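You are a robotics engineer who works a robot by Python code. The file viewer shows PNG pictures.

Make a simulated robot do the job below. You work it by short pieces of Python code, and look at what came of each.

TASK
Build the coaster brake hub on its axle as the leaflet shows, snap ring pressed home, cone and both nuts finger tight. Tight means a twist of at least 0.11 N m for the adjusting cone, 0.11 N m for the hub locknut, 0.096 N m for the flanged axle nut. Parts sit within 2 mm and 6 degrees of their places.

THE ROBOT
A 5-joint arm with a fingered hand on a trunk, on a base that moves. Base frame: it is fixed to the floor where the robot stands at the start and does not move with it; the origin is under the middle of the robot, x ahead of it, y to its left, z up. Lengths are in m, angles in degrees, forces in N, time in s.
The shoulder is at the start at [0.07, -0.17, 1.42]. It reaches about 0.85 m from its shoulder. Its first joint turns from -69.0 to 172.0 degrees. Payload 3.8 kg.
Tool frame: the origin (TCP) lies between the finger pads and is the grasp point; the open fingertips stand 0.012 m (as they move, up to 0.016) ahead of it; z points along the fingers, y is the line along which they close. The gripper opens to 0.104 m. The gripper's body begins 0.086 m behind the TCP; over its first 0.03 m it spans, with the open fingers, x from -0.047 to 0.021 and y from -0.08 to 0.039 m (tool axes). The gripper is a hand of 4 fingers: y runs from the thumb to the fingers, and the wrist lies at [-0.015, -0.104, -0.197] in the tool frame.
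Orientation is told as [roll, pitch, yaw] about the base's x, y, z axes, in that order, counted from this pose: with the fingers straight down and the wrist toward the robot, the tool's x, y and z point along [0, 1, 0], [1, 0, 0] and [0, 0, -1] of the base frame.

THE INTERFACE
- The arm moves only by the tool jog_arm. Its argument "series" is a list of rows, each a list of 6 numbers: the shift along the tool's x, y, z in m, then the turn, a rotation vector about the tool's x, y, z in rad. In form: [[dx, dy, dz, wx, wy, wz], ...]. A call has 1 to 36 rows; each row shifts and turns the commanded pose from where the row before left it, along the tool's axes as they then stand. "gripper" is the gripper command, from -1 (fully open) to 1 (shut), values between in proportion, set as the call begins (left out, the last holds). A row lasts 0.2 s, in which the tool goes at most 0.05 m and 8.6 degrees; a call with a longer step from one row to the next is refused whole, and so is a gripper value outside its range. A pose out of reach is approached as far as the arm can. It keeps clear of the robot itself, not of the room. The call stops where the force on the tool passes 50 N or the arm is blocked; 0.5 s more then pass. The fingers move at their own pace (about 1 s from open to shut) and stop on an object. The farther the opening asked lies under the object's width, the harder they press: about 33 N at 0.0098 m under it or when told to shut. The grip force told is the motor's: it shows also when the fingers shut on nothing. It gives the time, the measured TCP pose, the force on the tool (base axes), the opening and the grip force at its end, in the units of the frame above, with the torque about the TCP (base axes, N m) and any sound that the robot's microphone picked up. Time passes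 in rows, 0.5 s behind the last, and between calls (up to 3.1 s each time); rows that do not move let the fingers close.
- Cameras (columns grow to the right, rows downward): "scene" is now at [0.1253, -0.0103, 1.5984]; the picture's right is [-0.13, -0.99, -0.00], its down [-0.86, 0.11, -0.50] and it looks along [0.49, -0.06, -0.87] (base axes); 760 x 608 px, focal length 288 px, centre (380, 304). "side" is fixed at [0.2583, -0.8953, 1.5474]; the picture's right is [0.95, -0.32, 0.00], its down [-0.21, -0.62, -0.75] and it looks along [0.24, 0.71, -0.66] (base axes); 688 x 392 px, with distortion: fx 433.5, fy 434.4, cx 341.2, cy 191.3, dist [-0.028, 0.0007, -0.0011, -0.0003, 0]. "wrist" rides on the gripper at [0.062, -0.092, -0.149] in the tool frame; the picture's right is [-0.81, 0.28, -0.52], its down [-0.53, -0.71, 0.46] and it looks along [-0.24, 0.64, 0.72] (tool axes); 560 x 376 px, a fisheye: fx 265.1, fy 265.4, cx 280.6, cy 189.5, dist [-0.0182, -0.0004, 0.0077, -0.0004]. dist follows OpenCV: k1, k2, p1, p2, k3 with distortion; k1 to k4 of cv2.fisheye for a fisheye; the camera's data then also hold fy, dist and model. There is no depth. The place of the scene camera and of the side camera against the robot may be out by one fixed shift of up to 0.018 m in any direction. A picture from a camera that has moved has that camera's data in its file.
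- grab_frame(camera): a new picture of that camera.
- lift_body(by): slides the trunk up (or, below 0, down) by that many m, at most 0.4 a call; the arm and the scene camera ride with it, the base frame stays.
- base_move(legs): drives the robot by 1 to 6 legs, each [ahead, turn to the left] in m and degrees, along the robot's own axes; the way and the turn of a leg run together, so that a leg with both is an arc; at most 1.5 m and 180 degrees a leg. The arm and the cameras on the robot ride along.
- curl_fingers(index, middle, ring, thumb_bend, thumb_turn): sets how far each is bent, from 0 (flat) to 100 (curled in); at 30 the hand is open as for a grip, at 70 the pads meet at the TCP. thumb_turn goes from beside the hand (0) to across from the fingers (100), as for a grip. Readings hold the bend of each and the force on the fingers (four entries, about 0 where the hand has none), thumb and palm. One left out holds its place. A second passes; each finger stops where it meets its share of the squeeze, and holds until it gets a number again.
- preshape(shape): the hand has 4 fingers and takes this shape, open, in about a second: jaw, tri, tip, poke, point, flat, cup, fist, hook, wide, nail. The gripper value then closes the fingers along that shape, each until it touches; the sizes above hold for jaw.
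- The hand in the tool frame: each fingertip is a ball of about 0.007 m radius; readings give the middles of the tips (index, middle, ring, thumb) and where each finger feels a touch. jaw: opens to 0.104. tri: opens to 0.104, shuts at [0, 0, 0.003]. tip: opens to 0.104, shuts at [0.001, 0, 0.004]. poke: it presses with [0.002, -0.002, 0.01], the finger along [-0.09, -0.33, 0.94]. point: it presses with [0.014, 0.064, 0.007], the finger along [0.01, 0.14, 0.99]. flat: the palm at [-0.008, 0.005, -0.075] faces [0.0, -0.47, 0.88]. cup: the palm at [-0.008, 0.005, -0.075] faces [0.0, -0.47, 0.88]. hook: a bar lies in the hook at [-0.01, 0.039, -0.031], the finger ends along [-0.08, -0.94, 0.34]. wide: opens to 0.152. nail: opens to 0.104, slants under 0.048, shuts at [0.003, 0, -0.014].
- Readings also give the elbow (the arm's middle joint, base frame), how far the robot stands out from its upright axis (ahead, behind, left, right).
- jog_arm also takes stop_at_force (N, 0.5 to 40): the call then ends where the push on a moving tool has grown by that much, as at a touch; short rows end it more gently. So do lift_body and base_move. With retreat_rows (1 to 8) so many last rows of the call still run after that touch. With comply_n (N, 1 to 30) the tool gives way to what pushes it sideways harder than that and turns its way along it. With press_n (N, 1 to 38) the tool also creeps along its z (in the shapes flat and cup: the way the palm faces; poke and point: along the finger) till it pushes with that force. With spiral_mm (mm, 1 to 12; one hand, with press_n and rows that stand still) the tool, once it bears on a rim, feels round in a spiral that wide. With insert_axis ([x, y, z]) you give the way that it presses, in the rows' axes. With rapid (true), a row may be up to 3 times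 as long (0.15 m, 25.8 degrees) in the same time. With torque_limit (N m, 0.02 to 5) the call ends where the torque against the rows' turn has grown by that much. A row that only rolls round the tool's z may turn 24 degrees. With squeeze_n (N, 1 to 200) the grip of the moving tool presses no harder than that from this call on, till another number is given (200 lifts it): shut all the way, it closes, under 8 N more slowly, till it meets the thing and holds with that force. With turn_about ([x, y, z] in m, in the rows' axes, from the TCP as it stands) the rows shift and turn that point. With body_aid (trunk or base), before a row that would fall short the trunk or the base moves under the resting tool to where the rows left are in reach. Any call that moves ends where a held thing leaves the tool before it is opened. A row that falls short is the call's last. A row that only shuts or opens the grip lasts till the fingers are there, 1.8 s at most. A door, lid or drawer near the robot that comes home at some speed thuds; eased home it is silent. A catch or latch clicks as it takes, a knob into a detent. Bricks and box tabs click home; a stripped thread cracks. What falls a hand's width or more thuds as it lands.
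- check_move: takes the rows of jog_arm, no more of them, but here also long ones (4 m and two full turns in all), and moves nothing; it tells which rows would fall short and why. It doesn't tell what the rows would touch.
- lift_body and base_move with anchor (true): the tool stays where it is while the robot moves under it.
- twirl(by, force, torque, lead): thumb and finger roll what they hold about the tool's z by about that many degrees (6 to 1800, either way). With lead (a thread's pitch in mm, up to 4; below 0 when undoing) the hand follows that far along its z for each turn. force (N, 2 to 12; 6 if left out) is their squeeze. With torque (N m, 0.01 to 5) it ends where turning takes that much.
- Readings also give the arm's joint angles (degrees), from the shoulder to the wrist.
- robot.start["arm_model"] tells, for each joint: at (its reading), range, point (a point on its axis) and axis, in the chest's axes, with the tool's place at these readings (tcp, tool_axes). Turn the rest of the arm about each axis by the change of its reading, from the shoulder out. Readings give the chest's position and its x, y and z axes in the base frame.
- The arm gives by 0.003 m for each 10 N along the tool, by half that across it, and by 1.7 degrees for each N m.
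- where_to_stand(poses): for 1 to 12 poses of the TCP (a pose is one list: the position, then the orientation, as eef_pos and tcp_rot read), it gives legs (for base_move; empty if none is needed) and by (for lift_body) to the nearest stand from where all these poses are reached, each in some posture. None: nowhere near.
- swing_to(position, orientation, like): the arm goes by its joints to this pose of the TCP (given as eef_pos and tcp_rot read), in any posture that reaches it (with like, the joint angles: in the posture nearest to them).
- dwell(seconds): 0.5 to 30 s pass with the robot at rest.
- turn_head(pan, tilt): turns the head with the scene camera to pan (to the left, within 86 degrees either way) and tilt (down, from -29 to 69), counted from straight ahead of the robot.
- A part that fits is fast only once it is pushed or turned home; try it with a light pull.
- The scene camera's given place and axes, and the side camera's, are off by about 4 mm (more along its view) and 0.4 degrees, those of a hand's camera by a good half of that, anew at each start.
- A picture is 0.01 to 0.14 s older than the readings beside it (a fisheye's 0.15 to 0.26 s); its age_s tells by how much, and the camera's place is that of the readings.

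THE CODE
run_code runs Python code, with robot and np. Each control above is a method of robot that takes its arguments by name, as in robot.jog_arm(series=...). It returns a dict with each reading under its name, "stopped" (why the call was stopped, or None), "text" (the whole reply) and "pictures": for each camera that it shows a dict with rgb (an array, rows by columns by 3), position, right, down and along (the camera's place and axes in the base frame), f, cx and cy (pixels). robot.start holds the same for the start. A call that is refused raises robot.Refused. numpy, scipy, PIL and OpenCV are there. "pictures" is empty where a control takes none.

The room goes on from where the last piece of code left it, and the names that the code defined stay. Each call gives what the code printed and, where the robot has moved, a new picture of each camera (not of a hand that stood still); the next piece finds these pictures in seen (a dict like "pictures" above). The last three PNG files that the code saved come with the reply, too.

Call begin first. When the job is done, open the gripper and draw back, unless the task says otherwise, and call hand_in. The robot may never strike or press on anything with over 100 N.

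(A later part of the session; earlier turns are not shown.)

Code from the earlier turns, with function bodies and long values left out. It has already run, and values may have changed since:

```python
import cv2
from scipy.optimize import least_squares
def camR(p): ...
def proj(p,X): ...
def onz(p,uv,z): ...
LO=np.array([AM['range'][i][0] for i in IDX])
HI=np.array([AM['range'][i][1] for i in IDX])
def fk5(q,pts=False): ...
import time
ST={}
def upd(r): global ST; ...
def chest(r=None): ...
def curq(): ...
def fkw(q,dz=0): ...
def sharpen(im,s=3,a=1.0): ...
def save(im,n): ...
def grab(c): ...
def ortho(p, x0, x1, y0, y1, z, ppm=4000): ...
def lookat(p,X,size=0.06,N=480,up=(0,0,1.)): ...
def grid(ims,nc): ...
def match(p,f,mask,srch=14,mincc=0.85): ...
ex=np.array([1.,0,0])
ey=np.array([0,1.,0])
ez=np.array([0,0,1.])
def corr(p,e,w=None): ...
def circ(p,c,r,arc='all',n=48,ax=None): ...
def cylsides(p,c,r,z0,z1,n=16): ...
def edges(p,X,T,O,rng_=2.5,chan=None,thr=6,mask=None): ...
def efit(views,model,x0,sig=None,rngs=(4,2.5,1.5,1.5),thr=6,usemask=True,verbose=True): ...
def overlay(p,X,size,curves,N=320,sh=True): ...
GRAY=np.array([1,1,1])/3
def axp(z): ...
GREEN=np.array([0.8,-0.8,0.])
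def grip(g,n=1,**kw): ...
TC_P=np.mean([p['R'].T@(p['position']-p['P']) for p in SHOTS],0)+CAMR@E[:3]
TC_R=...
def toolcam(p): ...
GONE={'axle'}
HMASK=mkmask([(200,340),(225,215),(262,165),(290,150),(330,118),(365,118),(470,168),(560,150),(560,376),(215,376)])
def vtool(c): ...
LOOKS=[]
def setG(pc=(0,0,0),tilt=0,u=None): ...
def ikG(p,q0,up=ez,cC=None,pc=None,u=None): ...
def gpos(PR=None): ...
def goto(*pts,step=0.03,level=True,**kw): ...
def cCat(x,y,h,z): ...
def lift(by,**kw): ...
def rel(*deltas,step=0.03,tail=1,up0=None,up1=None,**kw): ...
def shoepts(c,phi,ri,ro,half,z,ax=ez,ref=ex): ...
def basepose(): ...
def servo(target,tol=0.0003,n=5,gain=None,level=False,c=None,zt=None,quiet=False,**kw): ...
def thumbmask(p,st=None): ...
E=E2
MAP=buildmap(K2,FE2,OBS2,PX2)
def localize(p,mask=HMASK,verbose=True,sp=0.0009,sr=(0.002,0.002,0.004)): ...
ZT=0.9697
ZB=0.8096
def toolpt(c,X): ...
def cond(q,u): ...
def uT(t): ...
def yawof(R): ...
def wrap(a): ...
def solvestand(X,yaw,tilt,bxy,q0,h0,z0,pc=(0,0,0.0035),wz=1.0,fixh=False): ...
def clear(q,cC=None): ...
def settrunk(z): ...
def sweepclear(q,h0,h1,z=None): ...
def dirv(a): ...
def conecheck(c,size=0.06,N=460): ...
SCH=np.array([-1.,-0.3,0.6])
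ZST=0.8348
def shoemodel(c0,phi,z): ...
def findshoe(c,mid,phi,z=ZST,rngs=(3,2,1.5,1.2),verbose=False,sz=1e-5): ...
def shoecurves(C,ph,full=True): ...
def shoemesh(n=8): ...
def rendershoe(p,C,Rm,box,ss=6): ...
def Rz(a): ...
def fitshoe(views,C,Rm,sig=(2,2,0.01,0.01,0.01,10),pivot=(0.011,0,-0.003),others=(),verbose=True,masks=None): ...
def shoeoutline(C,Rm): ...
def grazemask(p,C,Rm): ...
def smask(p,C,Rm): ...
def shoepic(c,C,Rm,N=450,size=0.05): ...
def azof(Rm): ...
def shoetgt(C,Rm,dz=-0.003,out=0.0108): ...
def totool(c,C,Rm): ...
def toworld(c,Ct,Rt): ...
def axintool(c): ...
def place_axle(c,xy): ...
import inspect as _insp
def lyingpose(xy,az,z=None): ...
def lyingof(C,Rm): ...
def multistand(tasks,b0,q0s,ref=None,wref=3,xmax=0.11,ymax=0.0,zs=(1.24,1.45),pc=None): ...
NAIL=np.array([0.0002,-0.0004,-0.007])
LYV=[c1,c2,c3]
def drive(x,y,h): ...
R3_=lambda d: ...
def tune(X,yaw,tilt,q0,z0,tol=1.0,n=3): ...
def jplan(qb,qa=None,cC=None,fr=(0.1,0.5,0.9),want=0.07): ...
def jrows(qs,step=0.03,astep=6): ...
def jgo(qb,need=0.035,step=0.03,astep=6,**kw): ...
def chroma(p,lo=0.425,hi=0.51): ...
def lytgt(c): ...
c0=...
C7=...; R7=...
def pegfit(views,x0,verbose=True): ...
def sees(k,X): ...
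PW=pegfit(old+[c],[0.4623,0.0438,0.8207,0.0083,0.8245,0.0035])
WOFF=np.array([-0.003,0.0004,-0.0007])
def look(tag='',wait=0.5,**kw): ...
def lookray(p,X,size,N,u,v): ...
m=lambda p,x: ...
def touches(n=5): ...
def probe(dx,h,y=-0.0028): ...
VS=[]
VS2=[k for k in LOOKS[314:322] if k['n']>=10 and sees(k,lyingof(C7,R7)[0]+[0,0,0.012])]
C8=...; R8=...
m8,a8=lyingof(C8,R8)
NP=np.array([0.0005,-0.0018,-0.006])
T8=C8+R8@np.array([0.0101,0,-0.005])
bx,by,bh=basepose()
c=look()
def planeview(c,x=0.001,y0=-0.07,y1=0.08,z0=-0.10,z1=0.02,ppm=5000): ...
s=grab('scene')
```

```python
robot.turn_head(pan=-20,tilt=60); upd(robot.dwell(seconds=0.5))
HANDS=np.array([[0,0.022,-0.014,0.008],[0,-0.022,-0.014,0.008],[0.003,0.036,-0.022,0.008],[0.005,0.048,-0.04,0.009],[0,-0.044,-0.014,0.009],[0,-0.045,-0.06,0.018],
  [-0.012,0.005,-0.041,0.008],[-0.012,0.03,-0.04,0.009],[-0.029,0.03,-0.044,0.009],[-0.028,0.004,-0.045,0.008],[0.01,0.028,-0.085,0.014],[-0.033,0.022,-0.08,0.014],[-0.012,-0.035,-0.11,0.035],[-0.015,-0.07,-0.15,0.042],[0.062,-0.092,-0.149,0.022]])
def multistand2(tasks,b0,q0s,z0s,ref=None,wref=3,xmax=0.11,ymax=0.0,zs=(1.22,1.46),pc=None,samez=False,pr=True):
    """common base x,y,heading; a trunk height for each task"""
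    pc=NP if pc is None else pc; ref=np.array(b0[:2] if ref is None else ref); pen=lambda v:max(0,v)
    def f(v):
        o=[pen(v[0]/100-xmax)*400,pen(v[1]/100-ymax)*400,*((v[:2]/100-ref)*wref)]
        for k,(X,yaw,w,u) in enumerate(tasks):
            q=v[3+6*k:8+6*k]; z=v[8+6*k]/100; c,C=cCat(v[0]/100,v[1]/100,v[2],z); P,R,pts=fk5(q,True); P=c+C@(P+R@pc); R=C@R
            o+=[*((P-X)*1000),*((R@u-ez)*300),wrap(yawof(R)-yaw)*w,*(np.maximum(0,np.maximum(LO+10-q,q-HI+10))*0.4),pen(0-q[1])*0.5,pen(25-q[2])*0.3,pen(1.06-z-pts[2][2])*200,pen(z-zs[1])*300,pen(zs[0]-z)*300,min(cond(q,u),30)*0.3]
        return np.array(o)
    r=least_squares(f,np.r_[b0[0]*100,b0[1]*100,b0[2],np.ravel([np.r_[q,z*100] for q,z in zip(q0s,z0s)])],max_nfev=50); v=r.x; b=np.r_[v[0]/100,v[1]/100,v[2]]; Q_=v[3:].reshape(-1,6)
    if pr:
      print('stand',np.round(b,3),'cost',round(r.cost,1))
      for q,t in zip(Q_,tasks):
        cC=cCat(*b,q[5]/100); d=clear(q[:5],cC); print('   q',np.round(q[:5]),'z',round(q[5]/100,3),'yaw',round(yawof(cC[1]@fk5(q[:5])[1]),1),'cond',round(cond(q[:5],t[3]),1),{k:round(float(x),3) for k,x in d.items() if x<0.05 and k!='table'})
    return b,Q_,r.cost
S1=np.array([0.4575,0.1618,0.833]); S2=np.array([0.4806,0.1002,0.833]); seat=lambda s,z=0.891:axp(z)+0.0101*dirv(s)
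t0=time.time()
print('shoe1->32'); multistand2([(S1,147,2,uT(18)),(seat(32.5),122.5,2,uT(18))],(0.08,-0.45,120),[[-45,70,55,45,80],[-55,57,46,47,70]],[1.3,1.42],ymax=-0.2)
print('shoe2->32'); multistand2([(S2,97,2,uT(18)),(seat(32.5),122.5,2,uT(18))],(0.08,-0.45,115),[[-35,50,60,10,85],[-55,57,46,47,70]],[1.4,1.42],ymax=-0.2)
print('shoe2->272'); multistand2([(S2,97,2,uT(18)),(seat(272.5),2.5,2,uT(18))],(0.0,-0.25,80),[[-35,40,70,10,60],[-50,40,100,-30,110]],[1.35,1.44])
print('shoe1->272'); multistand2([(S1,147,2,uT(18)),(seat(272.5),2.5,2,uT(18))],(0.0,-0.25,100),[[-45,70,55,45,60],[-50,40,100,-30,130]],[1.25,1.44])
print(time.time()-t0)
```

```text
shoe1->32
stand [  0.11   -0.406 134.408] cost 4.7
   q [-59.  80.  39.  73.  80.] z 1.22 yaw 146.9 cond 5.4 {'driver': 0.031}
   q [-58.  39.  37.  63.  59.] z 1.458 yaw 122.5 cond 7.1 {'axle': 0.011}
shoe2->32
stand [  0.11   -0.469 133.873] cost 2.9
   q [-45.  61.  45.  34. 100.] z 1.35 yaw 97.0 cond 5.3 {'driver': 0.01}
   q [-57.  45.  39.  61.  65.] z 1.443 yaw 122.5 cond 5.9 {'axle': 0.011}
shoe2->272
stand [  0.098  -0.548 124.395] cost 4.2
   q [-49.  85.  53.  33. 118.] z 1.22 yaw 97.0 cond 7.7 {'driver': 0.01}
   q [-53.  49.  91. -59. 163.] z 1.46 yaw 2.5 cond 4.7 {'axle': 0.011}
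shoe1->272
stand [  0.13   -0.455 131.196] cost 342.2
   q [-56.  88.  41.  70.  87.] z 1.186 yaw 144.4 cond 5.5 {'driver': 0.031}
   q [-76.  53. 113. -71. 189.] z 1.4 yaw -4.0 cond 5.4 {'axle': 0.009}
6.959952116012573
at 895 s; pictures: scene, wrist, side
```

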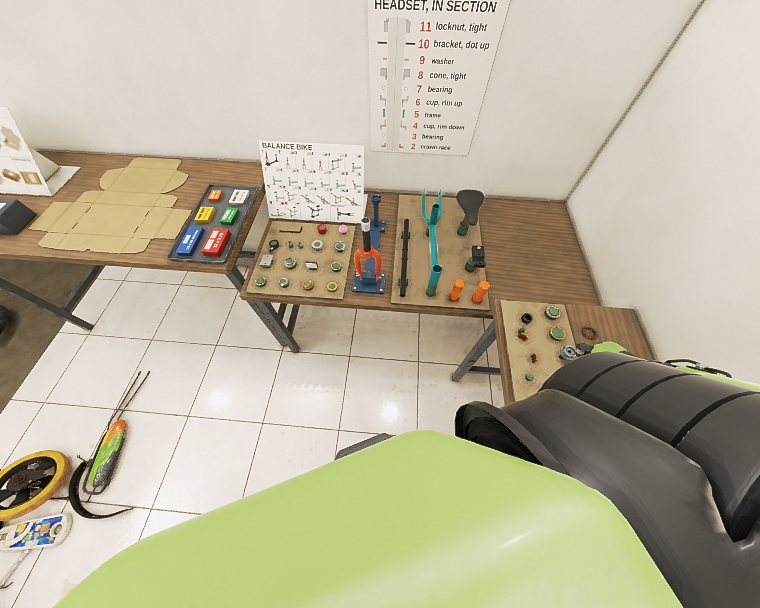

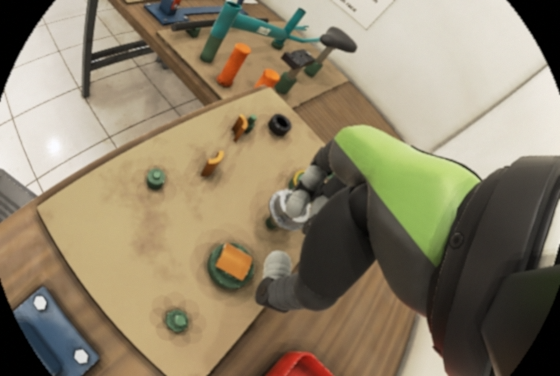

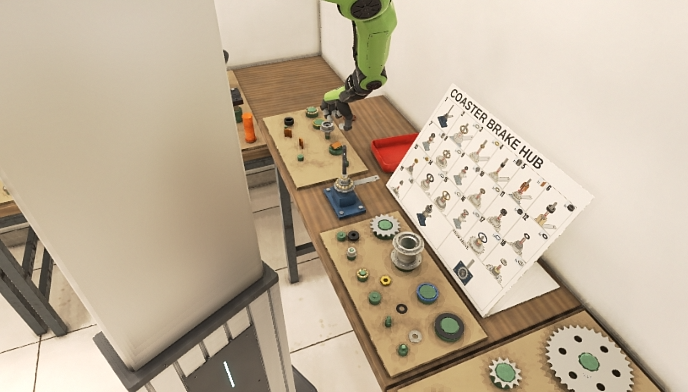

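```python
print(len(MAP),{k:(type(v).__name__,getattr(v,'shape',None)) for k,v in MAP[0].items()})
print(np.round(np.array([m['X'] for m in MAP if m['X'][1]>-0.06 and m['own'] not in GONE]),3).tolist())
```

```text
301 {'X': ('ndarray', (3,)), 'e1': ('ndarray', (3,)), 'e2': ('ndarray', (3,)), 'd': ('float', None), 'Ts': ('list', None), 'own': ('NoneType', None)}
[[0.43, 0.084, 0.81], [0.444, 0.102, 0.809], [0.453, 0.106, 0.809], [0.456, 0.114, 0.809], [0.449, 0.167, 0.811], [0.467, 0.112, 0.811], [0.453, 0.155, 0.811], [0.457, 0.162, 0.835], [0.459, 0.172, 0.833], [0.433, 0.036, 0.809], [0.454, 0.006, 0.81], [0.453, -0.006, 0.81], [0.472, 0.226, 0.822], [0.403, 0.285, 0.808], [0.429, 0.071, 0.81], [0.459, 0.245, 0.81], [0.468, -0.015, 0.813], [0.468, -0.024, 0.81], [0.442, 0.032, 0.808], [0.47, 0.098, 0.809], [0.469, 0.07, 0.81], [0.452, 0.039, 0.815], [0.468, 0.266, 0.81], [0.468, 0.278, 0.81], [0.497, 0.061, 0.81], [0.563, 0.163, 0.811], [0.502, 0.026, 0.81], [0.477, 0.274, 0.811], [0.505, 0.066, 0.81], [0.434, 0.016, 0.81], [0.492, 0.024, 0.81], [0.493, 0.014, 0.81], [0.484, 0.279, 0.81], [0.517, 0.059, 0.81], [0.503, 0.013, 0.81], [0.517, 0.013, 0.81], [0.51, 0.022, 0.81], [0.511, 0.278, 0.81], [0.537, 0.169, 0.81], [0.54, 0.238, 0.804], [0.516, 0.286, 0.81], [0.528, 0.013, 0.81], [0.566, -0.019, 0.814], [0.5, 0.276, 0.81], [0.571, -0.028, 0.815], [0.496, 0.006, 0.81], [0.443, 0.015, 0.81], [0.569, -0.021, 0.822], [0.621, -0.055, 0.809]]
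at 895 s; pictures: none, as the robot has not moved
```

```python
c=LOOKS[-1]
print([np.round(onz(c,uv,ZB),4) for uv in ((38,208),(272,87))], np.round(onz(c,(8,218),0.803),4),np.round(onz(c,(215,103),0.803),4))
k=VS[0]
good=[k for k in LOOKS[-110:] if k['n']>=17]
GV=[]
for k in good[::-1]:
    if all(np.linalg.norm(k['position']-j['position'])>0.03 for j in GV): GV.append(k)
print(len(GV))
def gl(im,x0,x1,y0,y1,ppm):
    im=np.ascontiguousarray(im)
    for x in np.arange(np.ceil(x0/0.05)*0.05,x1,0.05): cv2.line(im,(0,int((x1-x)*ppm)),(im.shape[1],int((x1-x)*ppm)),(0,255,255),1); cv2.putText(im,f'{x:.2f}',(2,int((x1-x)*ppm)-2),0,0.4,(0,255,255))
    for y in np.arange(np.ceil(y0/0.05)*0.05,y1,0.05): cv2.line(im,(int((y1-y)*ppm),0),(int((y1-y)*ppm),im.shape[0]),(0,255,255),1); cv2.putText(im,f'{y:.2f}',(int((y1-y)*ppm)+2,12),0,0.4,(0,255,255))
    return im
save(grid([gl(ortho(k,0.36,0.66,-0.12,0.34,ZB,1500),0.36,0.66,-0.12,0.34,1500) for k in (GV[0],GV[1],GV[-1],GV[-3])],2),'a.png')
```

```text
[array([ 0.4265, -0.0655,  0.8096]), array([0.4089, 0.2932, 0.8096])] [ 0.4146 -0.0976  0.803 ] [0.4016 0.1791 0.803 ]
9
at 895 s; pictures: a.png
```

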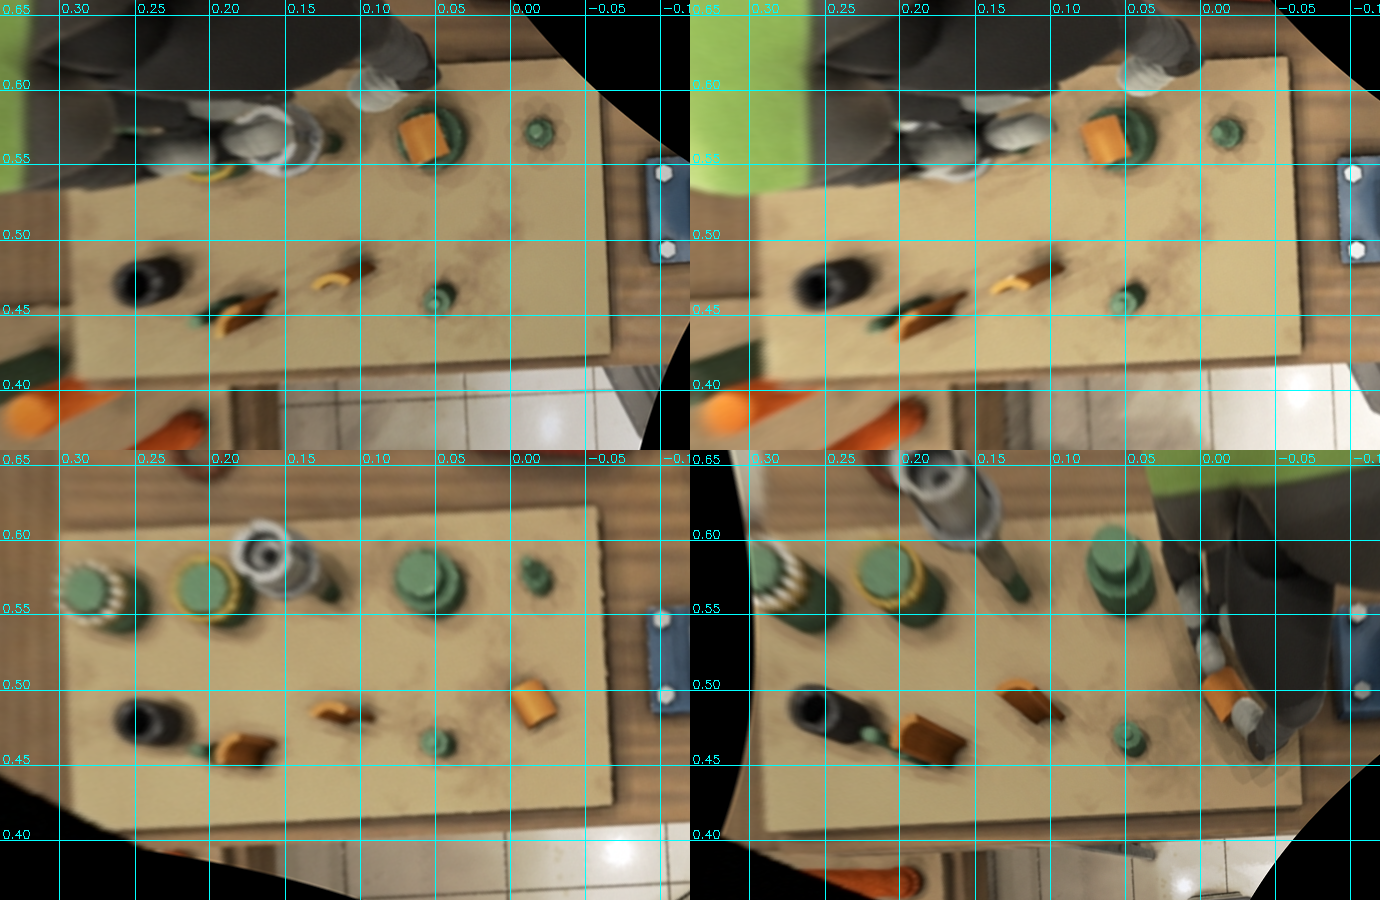

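```python
def seg(a,b,o,n=24):
    a=np.array(a,float); b=np.array(b,float); T=(b-a)/np.linalg.norm(b-a); return a+(b-a)*np.linspace(0,1,n)[:,None],np.tile(T,(n,1)),np.tile(np.array(o,float),(n,1))
def hm(k):
    d=dict(k); d['mask']=np.minimum(thumbmask(k),cv2.erode(HMASK,np.ones((3,3),np.uint8))); return d
mL=lambda p,x:[(seg((x[0],-0.06,ZB),(x[1],0.17,ZB),-ex,40),-GRAY),(seg((0.43,x[2],ZB),(0.615,x[3],ZB),-ey,30),-GRAY),(seg((x[4],-0.10,x[6]),(x[5],0.14,x[6]),-ex,40),GRAY)]
VV_=[hm(k) for k in GV if k['position'][0]>0.43]
xl=efit(VV_,mL,[0.4245,0.4125,-0.067,-0.057,0.4146,0.4035,0.803],sig=[.003]*6+[.001],rngs=(4,2.5,1.5,1.5))
m_=lambda p,x:[(circ(p,[x[0],x[1],x[2]],x[3],(110,250)),-GREEN),(circ(p,[x[0],x[1],ZB],x[3],'near'),GRAY)]
print(GREEN,GRAY)
PW2=efit([hm(k) for k in GV],lambda p,x:[(circ(p,[x[0],x[1],x[2]],x[3],(95,265)),RG),(cylsides(p,x[:2],x[3],ZB+0.002,x[2]-0.001,6),RG)],PW[:4],sig=[.002,.002,.001,.0005],rngs=(2,1.5),thr=3) if 'RG' in globals() else None
```

```text
fit [423.85 412.48 -67.14 -58.38 412.88 402.62 801.71] sd [0.06 0.07 0.07 0.09 0.2  0.21 0.24] n 508/660 med 0.19px
[ 0.8 -0.8  0. ] [0.3333 0.3333 0.3333]
at 895 s; pictures: none, as the robot has not moved
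```

```python
pegm=lambda p,x:[(circ(p,[x[0],x[1],x[2]],x[3],(95,265),36),GREEN),(cylsides(p,x[:2],x[3],ZB+0.003,x[2]-0.001,5),GREEN)]
PW2=efit([hm(k) for k in GV],pegm,PW[:4],sig=[.002,.002,.001,.0005],rngs=(2,1.5),thr=2)
LMS={'lfront':lambda p:[(seg((xl[0],-0.06,ZB),(xl[0]+(xl[1]-xl[0])*0.33/0.23,0.27,ZB),-ex,44),-GRAY)] if p['position'][0]>0.43 else [],
     'lright':lambda p:[(seg((0.43,xl[2],ZB),(0.615,xl[3],ZB),-ey,26),-GRAY)],
     'tfront':lambda p:[(seg((xl[4],-0.10,xl[6]),(xl[5],0.14,xl[6]),-ex,30),GRAY)] if p['position'][0]>0.43 else [],
     'pegW':lambda p:pegm(p,PW2)}
localize1=localize
def localize(p,mask=HMASK,verbose=True,sp=0.0009,sr=(0.002,0.002,0.004),se=0.45):
    c=corr(p,E); c['mask']=mask; w=np.zeros(6); sg=np.r_[[sp]*3,sr]; MX=np.array([m['X'] for m in MAP])
    mk=np.minimum(thumbmask(p),mask) if 'st' in p else mask; ne=0
    for srch,rg in ((9,5),(4,2.5),(0,1.5)):
        cur=corr(c,np.zeros(6),w)
        if srch:
            XS=[];UV=[]; uvs=proj(cur,MX); okk=(uvs[:,0]>5)&(uvs[:,0]<554)&(uvs[:,1]>5)&(uvs[:,1]<370)
            for m,o in zip(MAP,okk):
                if not o or m['own'] in GONE: continue
                v=cur['position']-m['X']; L=np.linalg.norm(v)
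                if L>0.5: continue
                pos,T,res=max(m['Ts'],key=lambda t:(t[0]-m['X'])@v/np.linalg.norm(t[0]-m['X'])/L+0.01*t[2])
                uv=match(cur,dict(m,T=T),mask,srch,0.85)
                if uv is not None: XS.append(m['X']);UV.append(uv)
            XS=np.array(XS).reshape(-1,3);UV=np.array(UV).reshape(-1,2)
        EX=[np.zeros((0,3))];EU=[np.zeros((0,2))];EN=[np.zeros((0,2))]
        for nm,fn in LMS.items():
            if nm in GONE: continue
            for (X,T,O),ch in fn(cur):
                v=X-cur['position']; k=(v@cur['along']>0.03)&(np.linalg.norm(v,axis=1)<0.33)
                if k.sum()<3: continue
                uv,nr,ok=edges(cur,X[k],T[k],O[k],rg,ch,3,mk); ok&=np.hypot(uv[:,0]-280,uv[:,1]-189)<285
                EX.append(X[k][ok]);EU.append(uv[ok]);EN.append(nr[ok])
        EX=np.vstack(EX);EU=np.vstack(EU);EN=np.vstack(EN); ne=len(EX)
        if len(XS)<3 and ne<12: r=None; break
        def f(w):
            cc=corr(c,np.zeros(6),w); o=np.r_[((proj(cc,XS)-UV)/0.2).ravel() if len(XS) else [],np.sum((proj(cc,EX)-EU)*EN,1)/se if ne else []]
            return np.r_[np.sign(o)*np.sqrt(2*np.log1p(o*o/2)),w/sg]
        r=least_squares(f,w,x_scale=1e-3); w=r.x
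    out=corr(c,np.zeros(6),w); out['n']=len(XS); out['ne']=ne; out['w']=w; out['sd']=np.ones(3)
    if r is not None:
        Cv=np.linalg.inv(r.jac.T@r.jac); d=camR(out)@TC_R.T@(-TC_P); Jt=np.c_[np.eye(3),-np.array([[0,-d[2],d[1]],[d[2],0,-d[0]],[-d[1],d[0],0]])]; out['sd']=np.sqrt(np.diag(Jt@Cv@Jt.T))*1000
        if verbose: print(f' loc n={len(XS)}+{ne} med={np.median(np.abs(r.fun[:-6])):.2f} w={np.round(w*1000,1)} sdTCP={np.round(out["sd"],2)}')
    elif verbose: print(' loc failed')
    return out
for k in [k for k in LOOKS[-70:] if k['n']<3][-1:]+GV[:5]:
    k2=localize(k['raw']); print('   tcp shift',np.round((vtool(k2)[0]-vtool(k)[0])*1000,2))
```

```text
fit [463.43  44.17 821.27   8.18] sd [0.03 0.04 0.08 0.03] n 243/243 med 0.14px
 loc n=2+49 med=0.39 w=[-0.3 -1.2 -0.8 -1.2 -0.5  1.4] sdTCP=[0.15 0.15 0.48]
   tcp shift [-0.35 -1.36 -0.95]
 loc n=28+104 med=0.35 w=[ 0.5  0.3  0.5 -1.3 -1.3 -1.6] sdTCP=[0.13 0.15 0.23]
   tcp shift [ 0.01 -0.13  0.4 ]
 loc n=30+100 med=0.44 w=[-0.7 -0.5  0.6 -1.  -0.3 -1.7] sdTCP=[0.1  0.11 0.21]
   tcp shift [-0.01  0.17 -0.08]
 loc n=27+100 med=0.45 w=[-0.2 -0.6  1.2  0.2 -0.2 -2.7] sdTCP=[0.05 0.08 0.19]
   tcp shift [ 0.05  0.23 -0.11]
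 loc n=22+59 med=0.31 w=[-2.5  0.5  0.  -1.4  2.6 -1. ] sdTCP=[0.16 0.18 0.27]
   tcp shift [ 0.01 -0.    0.  ]
 loc n=18+95 med=0.41 w=[-2.4  0.5 -0.1 -1.3  2.3 -3. ] sdTCP=[0.15 0.16 0.25]
   tcp shift [ 0.67 -0.39  0.68]
at 895 s; pictures: none, as the robot has not moved
```

```python
QT=np.array([-7.5,9.5,141,-97.5,16.])
setG(NP,0); rel((0,0,0.04))
b,Q_,_=multistand2([(S1,147,2,uT(14)),(seat(32.5),122.5,2,uT(17))],(0.11,-0.42,134),[[-59,80,39,73,80],[-58,39,37,63,59]],[1.22,1.45],ymax=-0.2,wref=1)
jgo(QT); drive(*b)
```

```text
stand [  0.11   -0.424 133.796] cost 3.8
   q [-58.  81.  40.  69.  78.] z 1.22 yaw 147.0 cond 5.5 {'driver': 0.031}
   q [-58.  41.  39.  61.  60.] z 1.459 yaw 122.5 cond 6.5 {'axle': 0.011}
 via [-52.  62. 100.  26.  52.] clear 0.058 every row is in reach
 q [ -7.3   9.7 140.5 -97.4  16.4] err [ 0.2  0.2 -0.5  0.1  0.4]
base [  0.109  -0.424 133.72 ] None
at 907 s; pictures: scene, wrist, side
```

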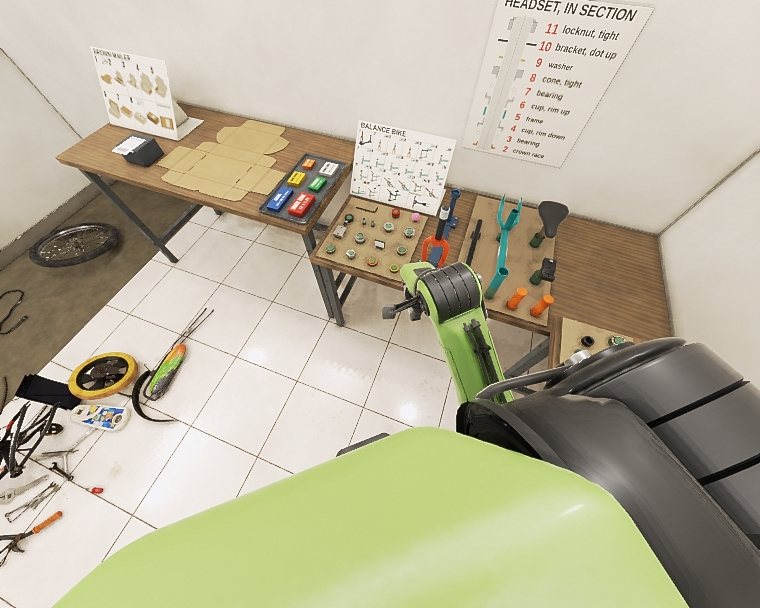

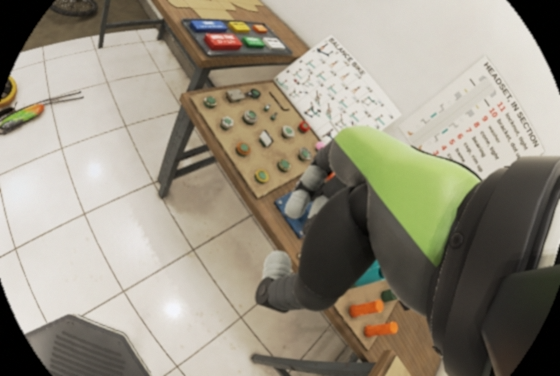

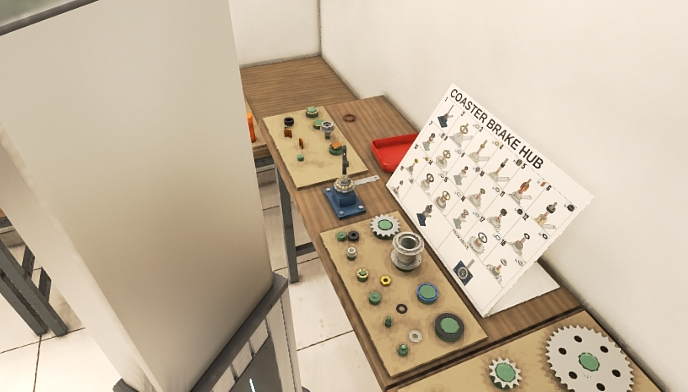

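```python
setG(NP,17); bx,by,bh=basepose()
qS,_,zS,ef=solvestand(seat(32.5)+0.002*dirv(32.5)-WOFF,122.5,17,(bx,by),[-58,41,39,61,60],bh,1.459,pc=NP,wz=0.01,fixh=True); print(np.round(qS),zS,ef)
settrunk(zS); cC=chest()
for d,dz in ((0.0,0),(0.02,0.003),(0.04,0.01),(0.05,0.03)):
    q,e=ikG(seat(32.5)+d*dirv(32.5)+[0,0,dz],qS); print(d,np.round(q),round(e,4),round(yawof(fkw(q)[1])),round(cond(q,uT(17)),1),R3_(clear(q)))
for X in ((0.56,-0.09,0.91),(0.555,-0.05,0.91),(0.54,0.0,0.92),(0.50,0.08,0.95),(0.46,0.16,0.95),(0.46,0.16,1.05)):
    q,e=ikG(X,q); print(X,np.round(q),round(e,4),round(yawof(fkw(q)[1])),round(cond(q,uT(17)),1),R3_(clear(q)))
```

```text
[-58.  41.  37.  62.  60.] 1.4550127405190652 0.0036705025181180185
0.0 [-59.  42.  40.  61.  59.] 0.0 124 6.4 {'axle': 0.011, 'table': 0.053, 'left': 0.371, 'fork': 0.621, 'shell': 0.161, 'driver': 0.184, 'leaf': 0.087, 'wall': 0.148}
0.02 [-55.  42.  32.  65.  63.] 0.0 120 7.2 {'axle': 0.025, 'table': 0.056, 'left': 0.367, 'fork': 0.629, 'shell': 0.169, 'driver': 0.175, 'leaf': 0.077, 'wall': 0.135}
0.04 [-52.  42.  25.  68.  66.] 0.0 116 8.3 {'axle': 0.041, 'table': 0.063, 'left': 0.364, 'fork': 0.638, 'shell': 0.179, 'driver': 0.169, 'leaf': 0.069, 'wall': 0.122}
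0.05 [-54.  44.  25.  71.  66.] 0.0 119 8.0 {'axle': 0.052, 'table': 0.083, 'left': 0.364, 'fork': 0.64, 'shell': 0.189, 'driver': 0.172, 'leaf': 0.068, 'wall': 0.11}
(0.56, -0.09, 0.91) [-53.  45.  28.  66.  68.] 0.0 117 6.9 {'axle': 0.049, 'table': 0.072, 'left': 0.335, 'fork': 0.616, 'shell': 0.211, 'driver': 0.144, 'leaf': 0.075, 'wall': 0.125}
(0.555, -0.05, 0.91) [-51.  47.  28.  63.  73.] 0.0 114 5.9 {'axle': 0.065, 'table': 0.072, 'left': 0.298, 'fork': 0.592, 'shell': 0.247, 'driver': 0.11, 'leaf': 0.081, 'wall': 0.134}
(0.54, 0.0, 0.92) [-50.  52.  33.  58.  78.] 0.0 114 4.8 {'axle': 0.101, 'table': 0.082, 'left': 0.249, 'fork': 0.556, 'shell': 0.293, 'driver': 0.081, 'leaf': 0.107, 'wall': 0.149}
(0.5, 0.08, 0.95) [-51.  61.  42.  51.  85.] 0.0 116 4.3 {'axle': 0.168, 'table': 0.112, 'left': 0.167, 'fork': 0.485, 'shell': 0.38, 'driver': 0.09, 'leaf': 0.188, 'wall': 0.186}
(0.46, 0.16, 0.95) [-47.  65.  50.  31. 101.] 0.0 101 5.9 {'axle': 0.218, 'table': 0.112, 'left': 0.096, 'fork': 0.437, 'shell': 0.422, 'driver': 0.1, 'leaf': 0.262, 'wall': 0.247}
(0.46, 0.16, 1.05) [-55.  78.  40.  64.  87.] 0.0 135 5.0 {'axle': 0.281, 'table': 0.212, 'left': 0.155, 'fork': 0.412, 'shell': 0.503, 'driver': 0.183, 'leaf': 0.319, 'wall': 0.212}
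at 908 s; pictures: scene, wrist, side
```

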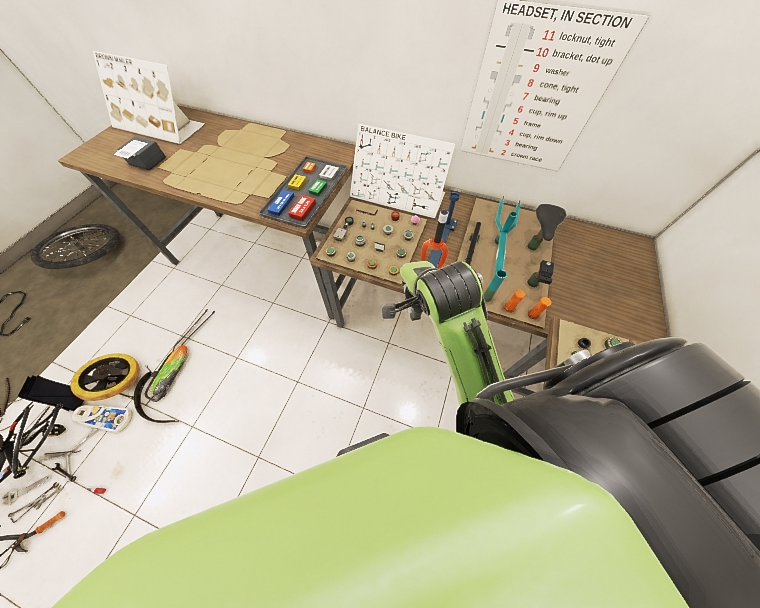

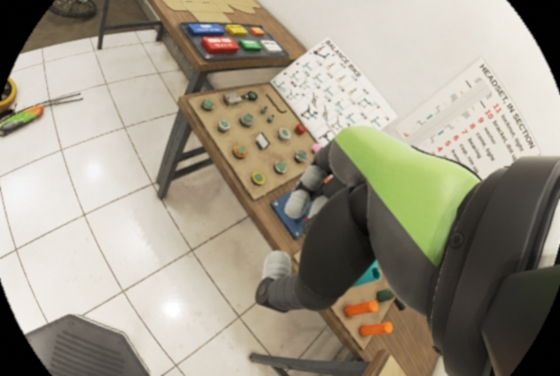

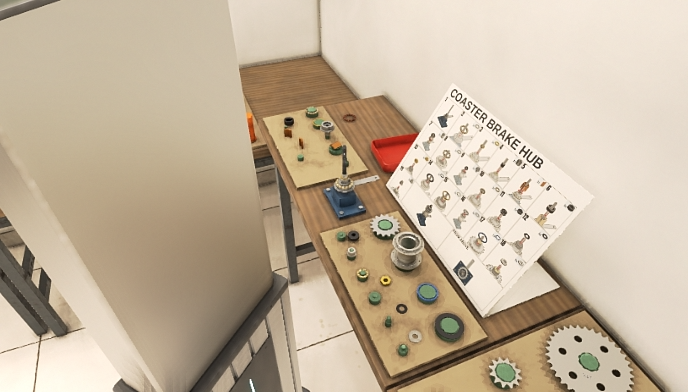

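```python
q,e=ikG((0.50,0.08,1.0),np.array([-53.,65,42,55,85])); jgo(q)
goto((0.555,-0.05,0.93),step=0.025); c=look(); WOFF=WOFF+c['w'][:3]*0.8; print(WOFF)
goto(seat(32.5)+0.04*dirv(32.5)+[0,0,0.012]-WOFF,step=0.02); c=look()
c=servo(seat(32.5)+0.02*dirv(32.5)+[0,0,0.004],tol=0.001,c=c); c=look(); print(yawof(vtool(c)[1]),curq())
save(conecheck(c),'a.png')
```

```text
via [-12.  15. 131. -17.  22.] clear 0.072 every row is in reach
 q [-57.2  68.   40.7  64.1  77.5] err [ 0.2 -0.2  0.3 -0.2 -0.3]
 loc n=19+11 med=0.64 w=[-0.2  0.3  0.4  0.2  0.8  0.4] sdTCP=[0.22 0.22 0.29]
[-0.0032  0.0007 -0.0003]
 loc n=16+5 med=0.69 w=[-1.   1.2  0.   1.3  1.8  3.3] sdTCP=[0.2  0.17 0.35]
  servo 0: err mm [-14.81 -11.83  -9.03] tilt deg [ 0.05 -0.14] n 16 F [0.3, 0.6, 0.0] 
  servo 1: err mm [-1.19  0.97 -0.59] tilt deg [0.05 0.02] n 15 F [0.1, 0.0, 0.0] 
  servo 2: err mm [-1.1  -0.26 -0.8 ] tilt deg [-0.04 -0.04] n 15 F [0.2, 1.2, 0.9] 
  servo 3: err mm [-0.57  0.   -0.39] tilt deg [ 0.05 -0.04] n 15 F [0.4, 0.2, 0.3] 
 loc n=15+6 med=0.53 w=[-0.8 -0.3  0.5  0.7  1.   2.6] sdTCP=[0.17 0.16 0.35]
117.55419176084712 [-53.6  40.8  29.   65.7  63.8]
 flange off [0.32 0.12] 25.18 axle side off [-0.36  4.46]
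at 924 s; pictures: scene, wrist, side, a.png
```

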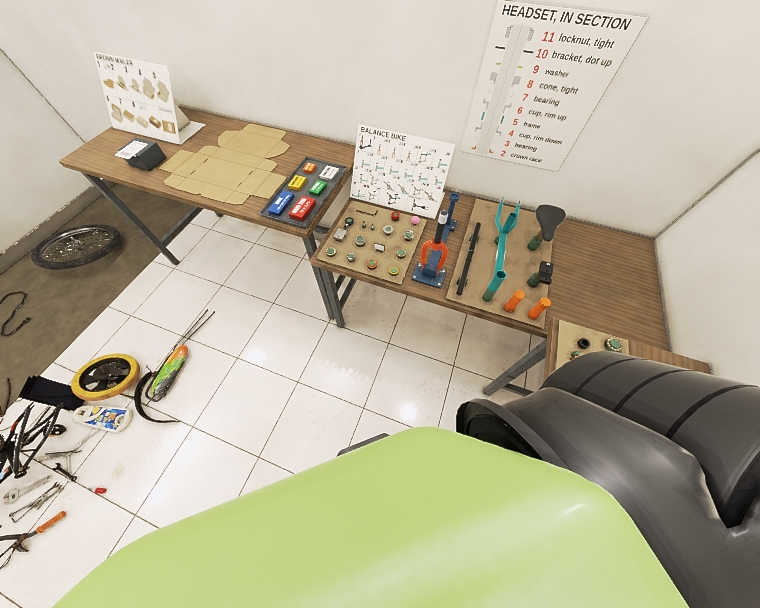

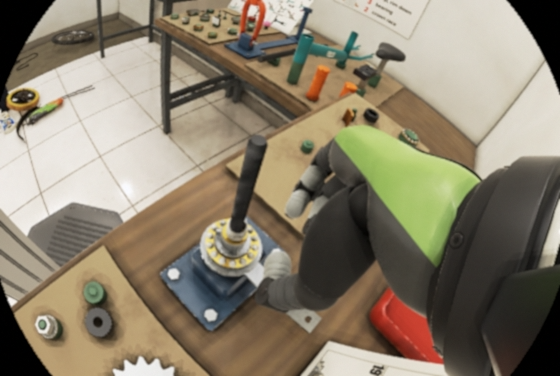

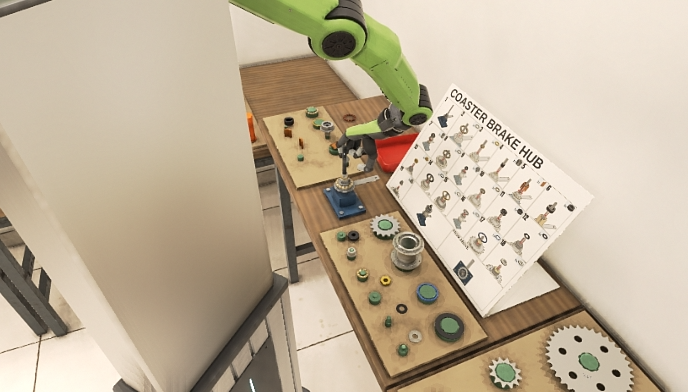

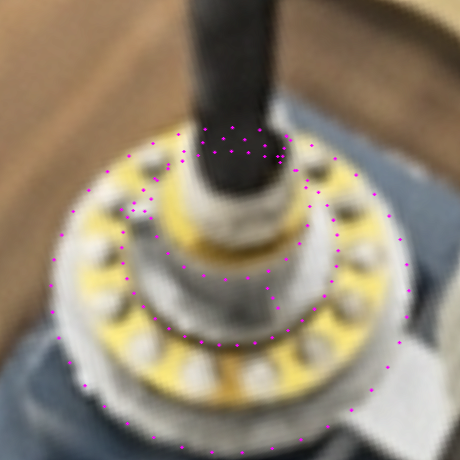

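```python
rel(-0.011*dirv(32.5)+[0,0,-0.002],step=0.004,stop_at_force=2.5); c=look(); print(ST['finger forces'],ST['ft_force'])
c=servo(seat(32.5)+0.002*dirv(32.5),tol=0.0007,c=c); print(yawof(vtool(c)[1]),curq(),ST['finger forces'],'axle tip in tool',np.round(toolpt(c,axp(ZT))*1000,1))
save(conecheck(c),'a.png')
rel(0.035*dirv(32.5)+[0,0,0.01],step=0.012)
goto((0.555,-0.05,0.93),(0.50,0.08,1.0),step=0.025)
```

```text
loc n=13+7 med=0.82 w=[ 0.1 -0.8 -0.  -0.9 -1.2  2.4] sdTCP=[0.18 0.17 0.37]
[0.0, 0.0, 0.1, 0.0, 0.1, 0.0] [-0.1, -0.1, -1.4]
  servo 0: err mm [-7.45 -2.81 -3.02] tilt deg [-0.09 -0.09] n 13 F [-0.1, -0.1, -1.4] 
  servo 1: err mm [-0.82 -0.87 -0.5 ] tilt deg [-0.01 -0.03] n 10 F [0.0, 0.6, -0.1] 
  servo 2: err mm [-0.25 -0.36 -0.38] tilt deg [ 0.02 -0.02] n 10 F [-0.4, 0.0, 0.3] 
121.23155294845766 [-56.6  40.8  35.9  62.4  60.7] [0.0, 0.0, 0.0, 0.0, 0.0, 0.1] axle tip in tool [ 35.4  -2.2 -77.2]
 flange off [0.29 0.35] 25.24 axle side off [-0.3   4.49]
at 932 s; pictures: scene, wrist, side, a.png
```

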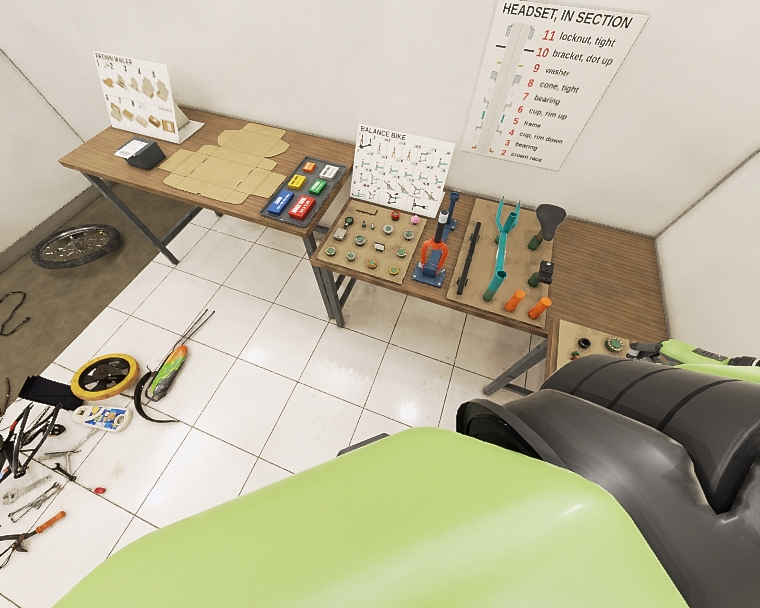

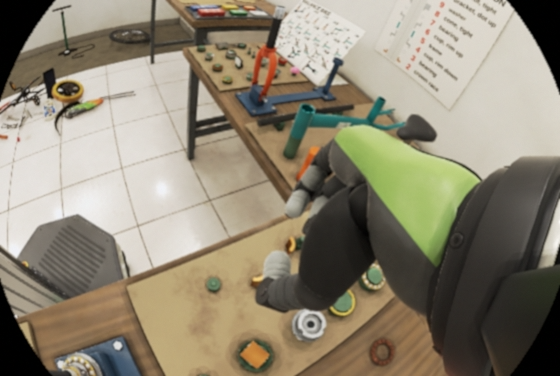

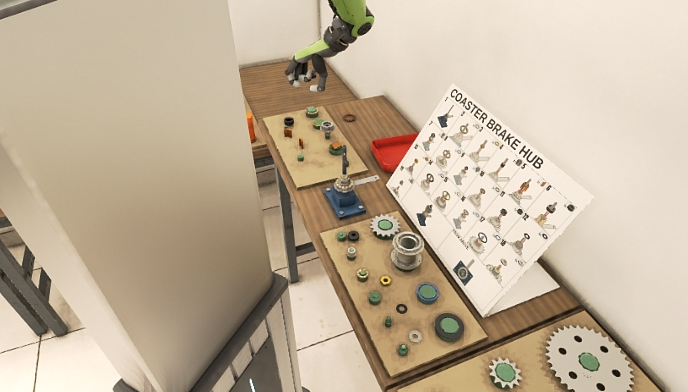

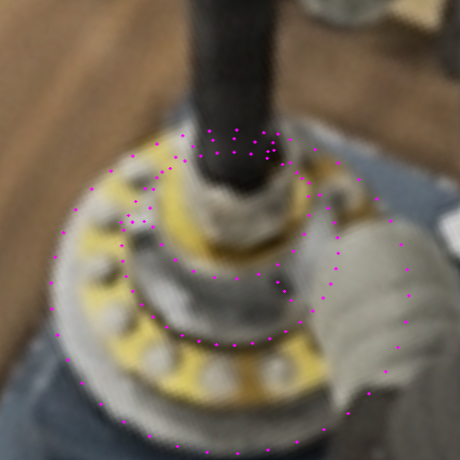

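```python
goto((0.465,0.15,1.07),step=0.025); setG(NP,14); goto((0.465,0.15,1.07))
print(curq(),R3_(clear(curq(),cCat(*basepose(),1.27))))
lift(-0.185); V1=[look()]
C1=np.r_[np.array([0.4592,0.1645])-0.0133*dirv(57)[:2],ZST]; R1=Rz(57)
for d in ((0.015,0.012,-0.01),(0.0,0.02,0.0)):
    rel(d,step=0.015); V1.append(look())
for k in range(2): C1,R1=fitshoe(V1,C1,R1,masks=[smask(v,C1,R1) for v in V1])
print(C1,azof(R1),yawof(vtool(V1[-1])[1]),chest()[0])
save(grid([shoepic(k,C1,R1,330,0.05) for k in V1],2),'a.png')
```

```text
[-59.7  81.4  39.2  71.9  74.9] {'axle': 0.2, 'table': 0.046, 'left': 0.084, 'fork': 0.412, 'shell': 0.397, 'driver': 0.034, 'leaf': 0.268, 'wall': 0.212}
 loc n=18+85 med=0.60 w=[ 0.  -1.1 -1.1 -4.2 -1.  -1.4] sdTCP=[0.18 0.11 0.3 ]
 loc n=16+82 med=0.52 w=[-0.2 -1.1  0.  -2.8  0.1 -4.2] sdTCP=[0.17 0.11 0.28]
 loc n=12+77 med=0.55 w=[ 0.7 -1.9  0.2 -3.4 -1.4 -1.5] sdTCP=[0.2  0.13 0.35]
   shoe fit [ 0.35 -1.48  0.    0.    0.    0.6 ] sd [0.09 0.19 0.01 0.01 0.01 0.7 ] cost 187.7
   shoe fit [-0.03  0.01  0.    0.    0.    0.17] sd [0.08 0.17 0.01 0.01 0.01 0.71] cost 233.1
[0.4535 0.1527 0.8348] 57.76970166979456 130.35365638321892 [ 0.1094 -0.4249  1.269 ]
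at 941 s; pictures: scene, wrist, side, a.png
```

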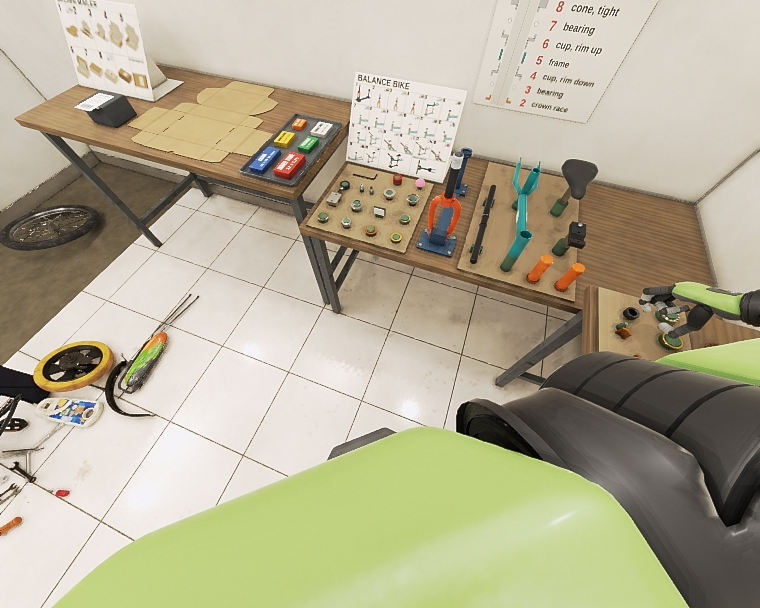

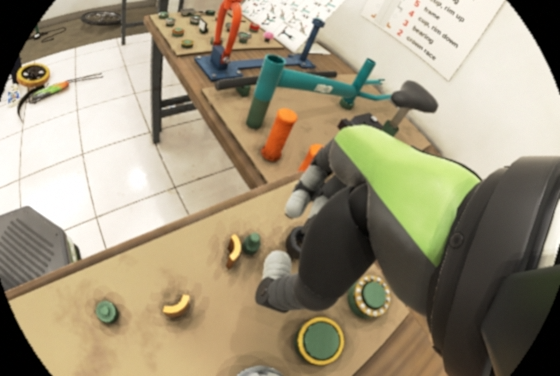

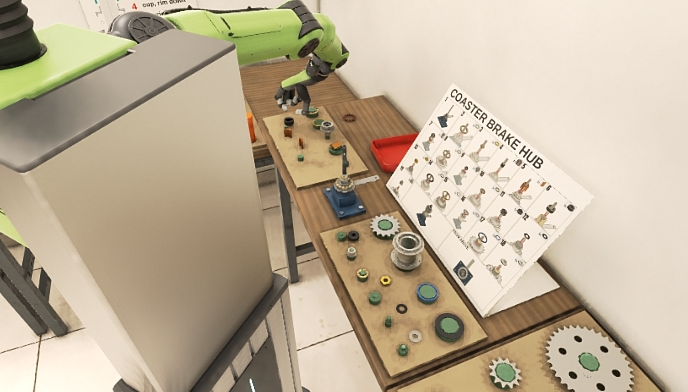

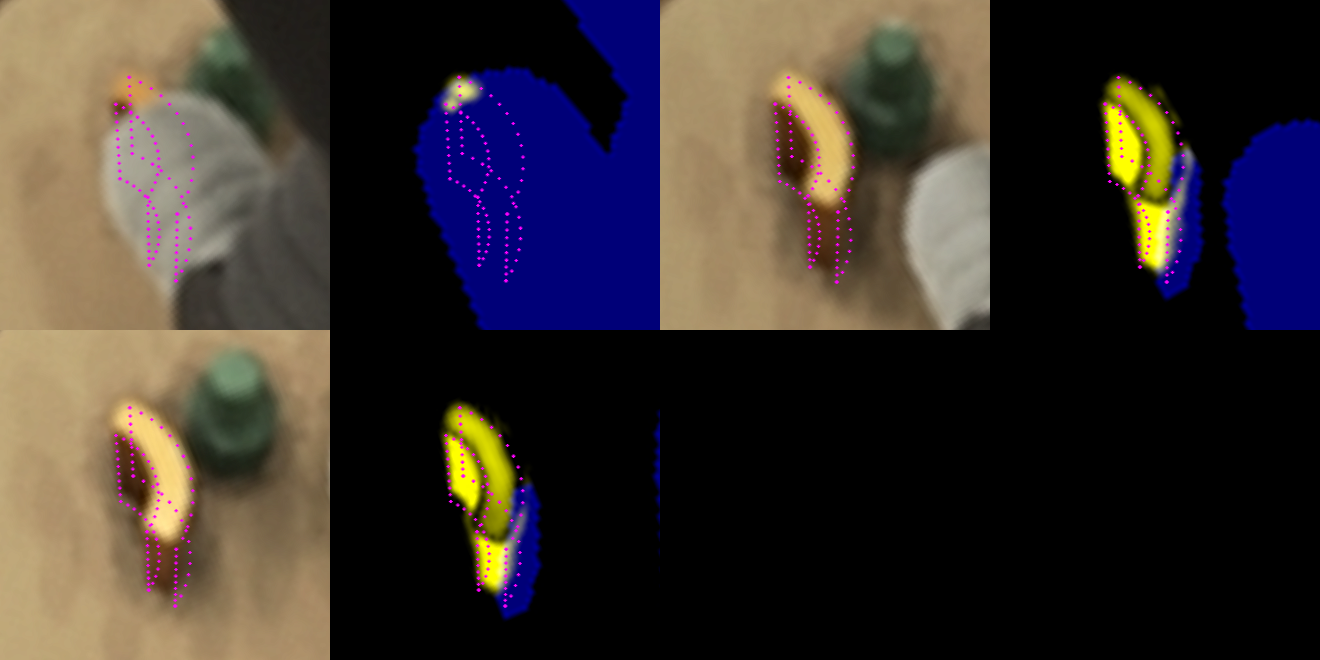

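```python
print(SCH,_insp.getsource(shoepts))
Vs=V1[1:]+[localize(k['raw'],verbose=False) for k in (VS[1],VS[2],LYV[2],c0)]
Ca,pa_=findshoe(Vs,(0.4592,0.1645),57,verbose=True,sz=0.001); print(Ca,pa_)
for v in Vs: print(*findshoe(v,(Ca+0.0133*dirv(pa_))[:2],pa_,z=ZST))
save(grid([overlay(k,Ca+0.012*dirv(pa_)-[0,0,0.006],0.045,shoecurves(Ca,pa_,False),400) for k in Vs],3),'a.png')
```

```text
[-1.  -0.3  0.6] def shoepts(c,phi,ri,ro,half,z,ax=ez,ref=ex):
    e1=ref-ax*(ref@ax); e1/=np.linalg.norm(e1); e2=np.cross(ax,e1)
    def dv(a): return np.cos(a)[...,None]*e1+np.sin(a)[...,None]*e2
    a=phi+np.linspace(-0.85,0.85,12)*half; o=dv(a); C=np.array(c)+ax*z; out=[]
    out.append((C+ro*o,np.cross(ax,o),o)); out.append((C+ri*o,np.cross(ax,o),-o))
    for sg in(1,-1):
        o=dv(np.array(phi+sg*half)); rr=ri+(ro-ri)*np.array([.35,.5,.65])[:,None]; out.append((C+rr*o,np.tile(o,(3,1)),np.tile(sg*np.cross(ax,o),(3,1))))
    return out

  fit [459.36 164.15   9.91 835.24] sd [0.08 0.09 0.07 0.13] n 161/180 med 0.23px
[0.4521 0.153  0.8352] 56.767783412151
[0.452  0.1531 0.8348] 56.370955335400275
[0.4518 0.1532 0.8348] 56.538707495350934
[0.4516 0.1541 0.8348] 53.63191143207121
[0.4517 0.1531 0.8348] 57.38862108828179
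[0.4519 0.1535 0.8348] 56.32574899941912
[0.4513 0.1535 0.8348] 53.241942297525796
at 941 s; pictures: a.png
```

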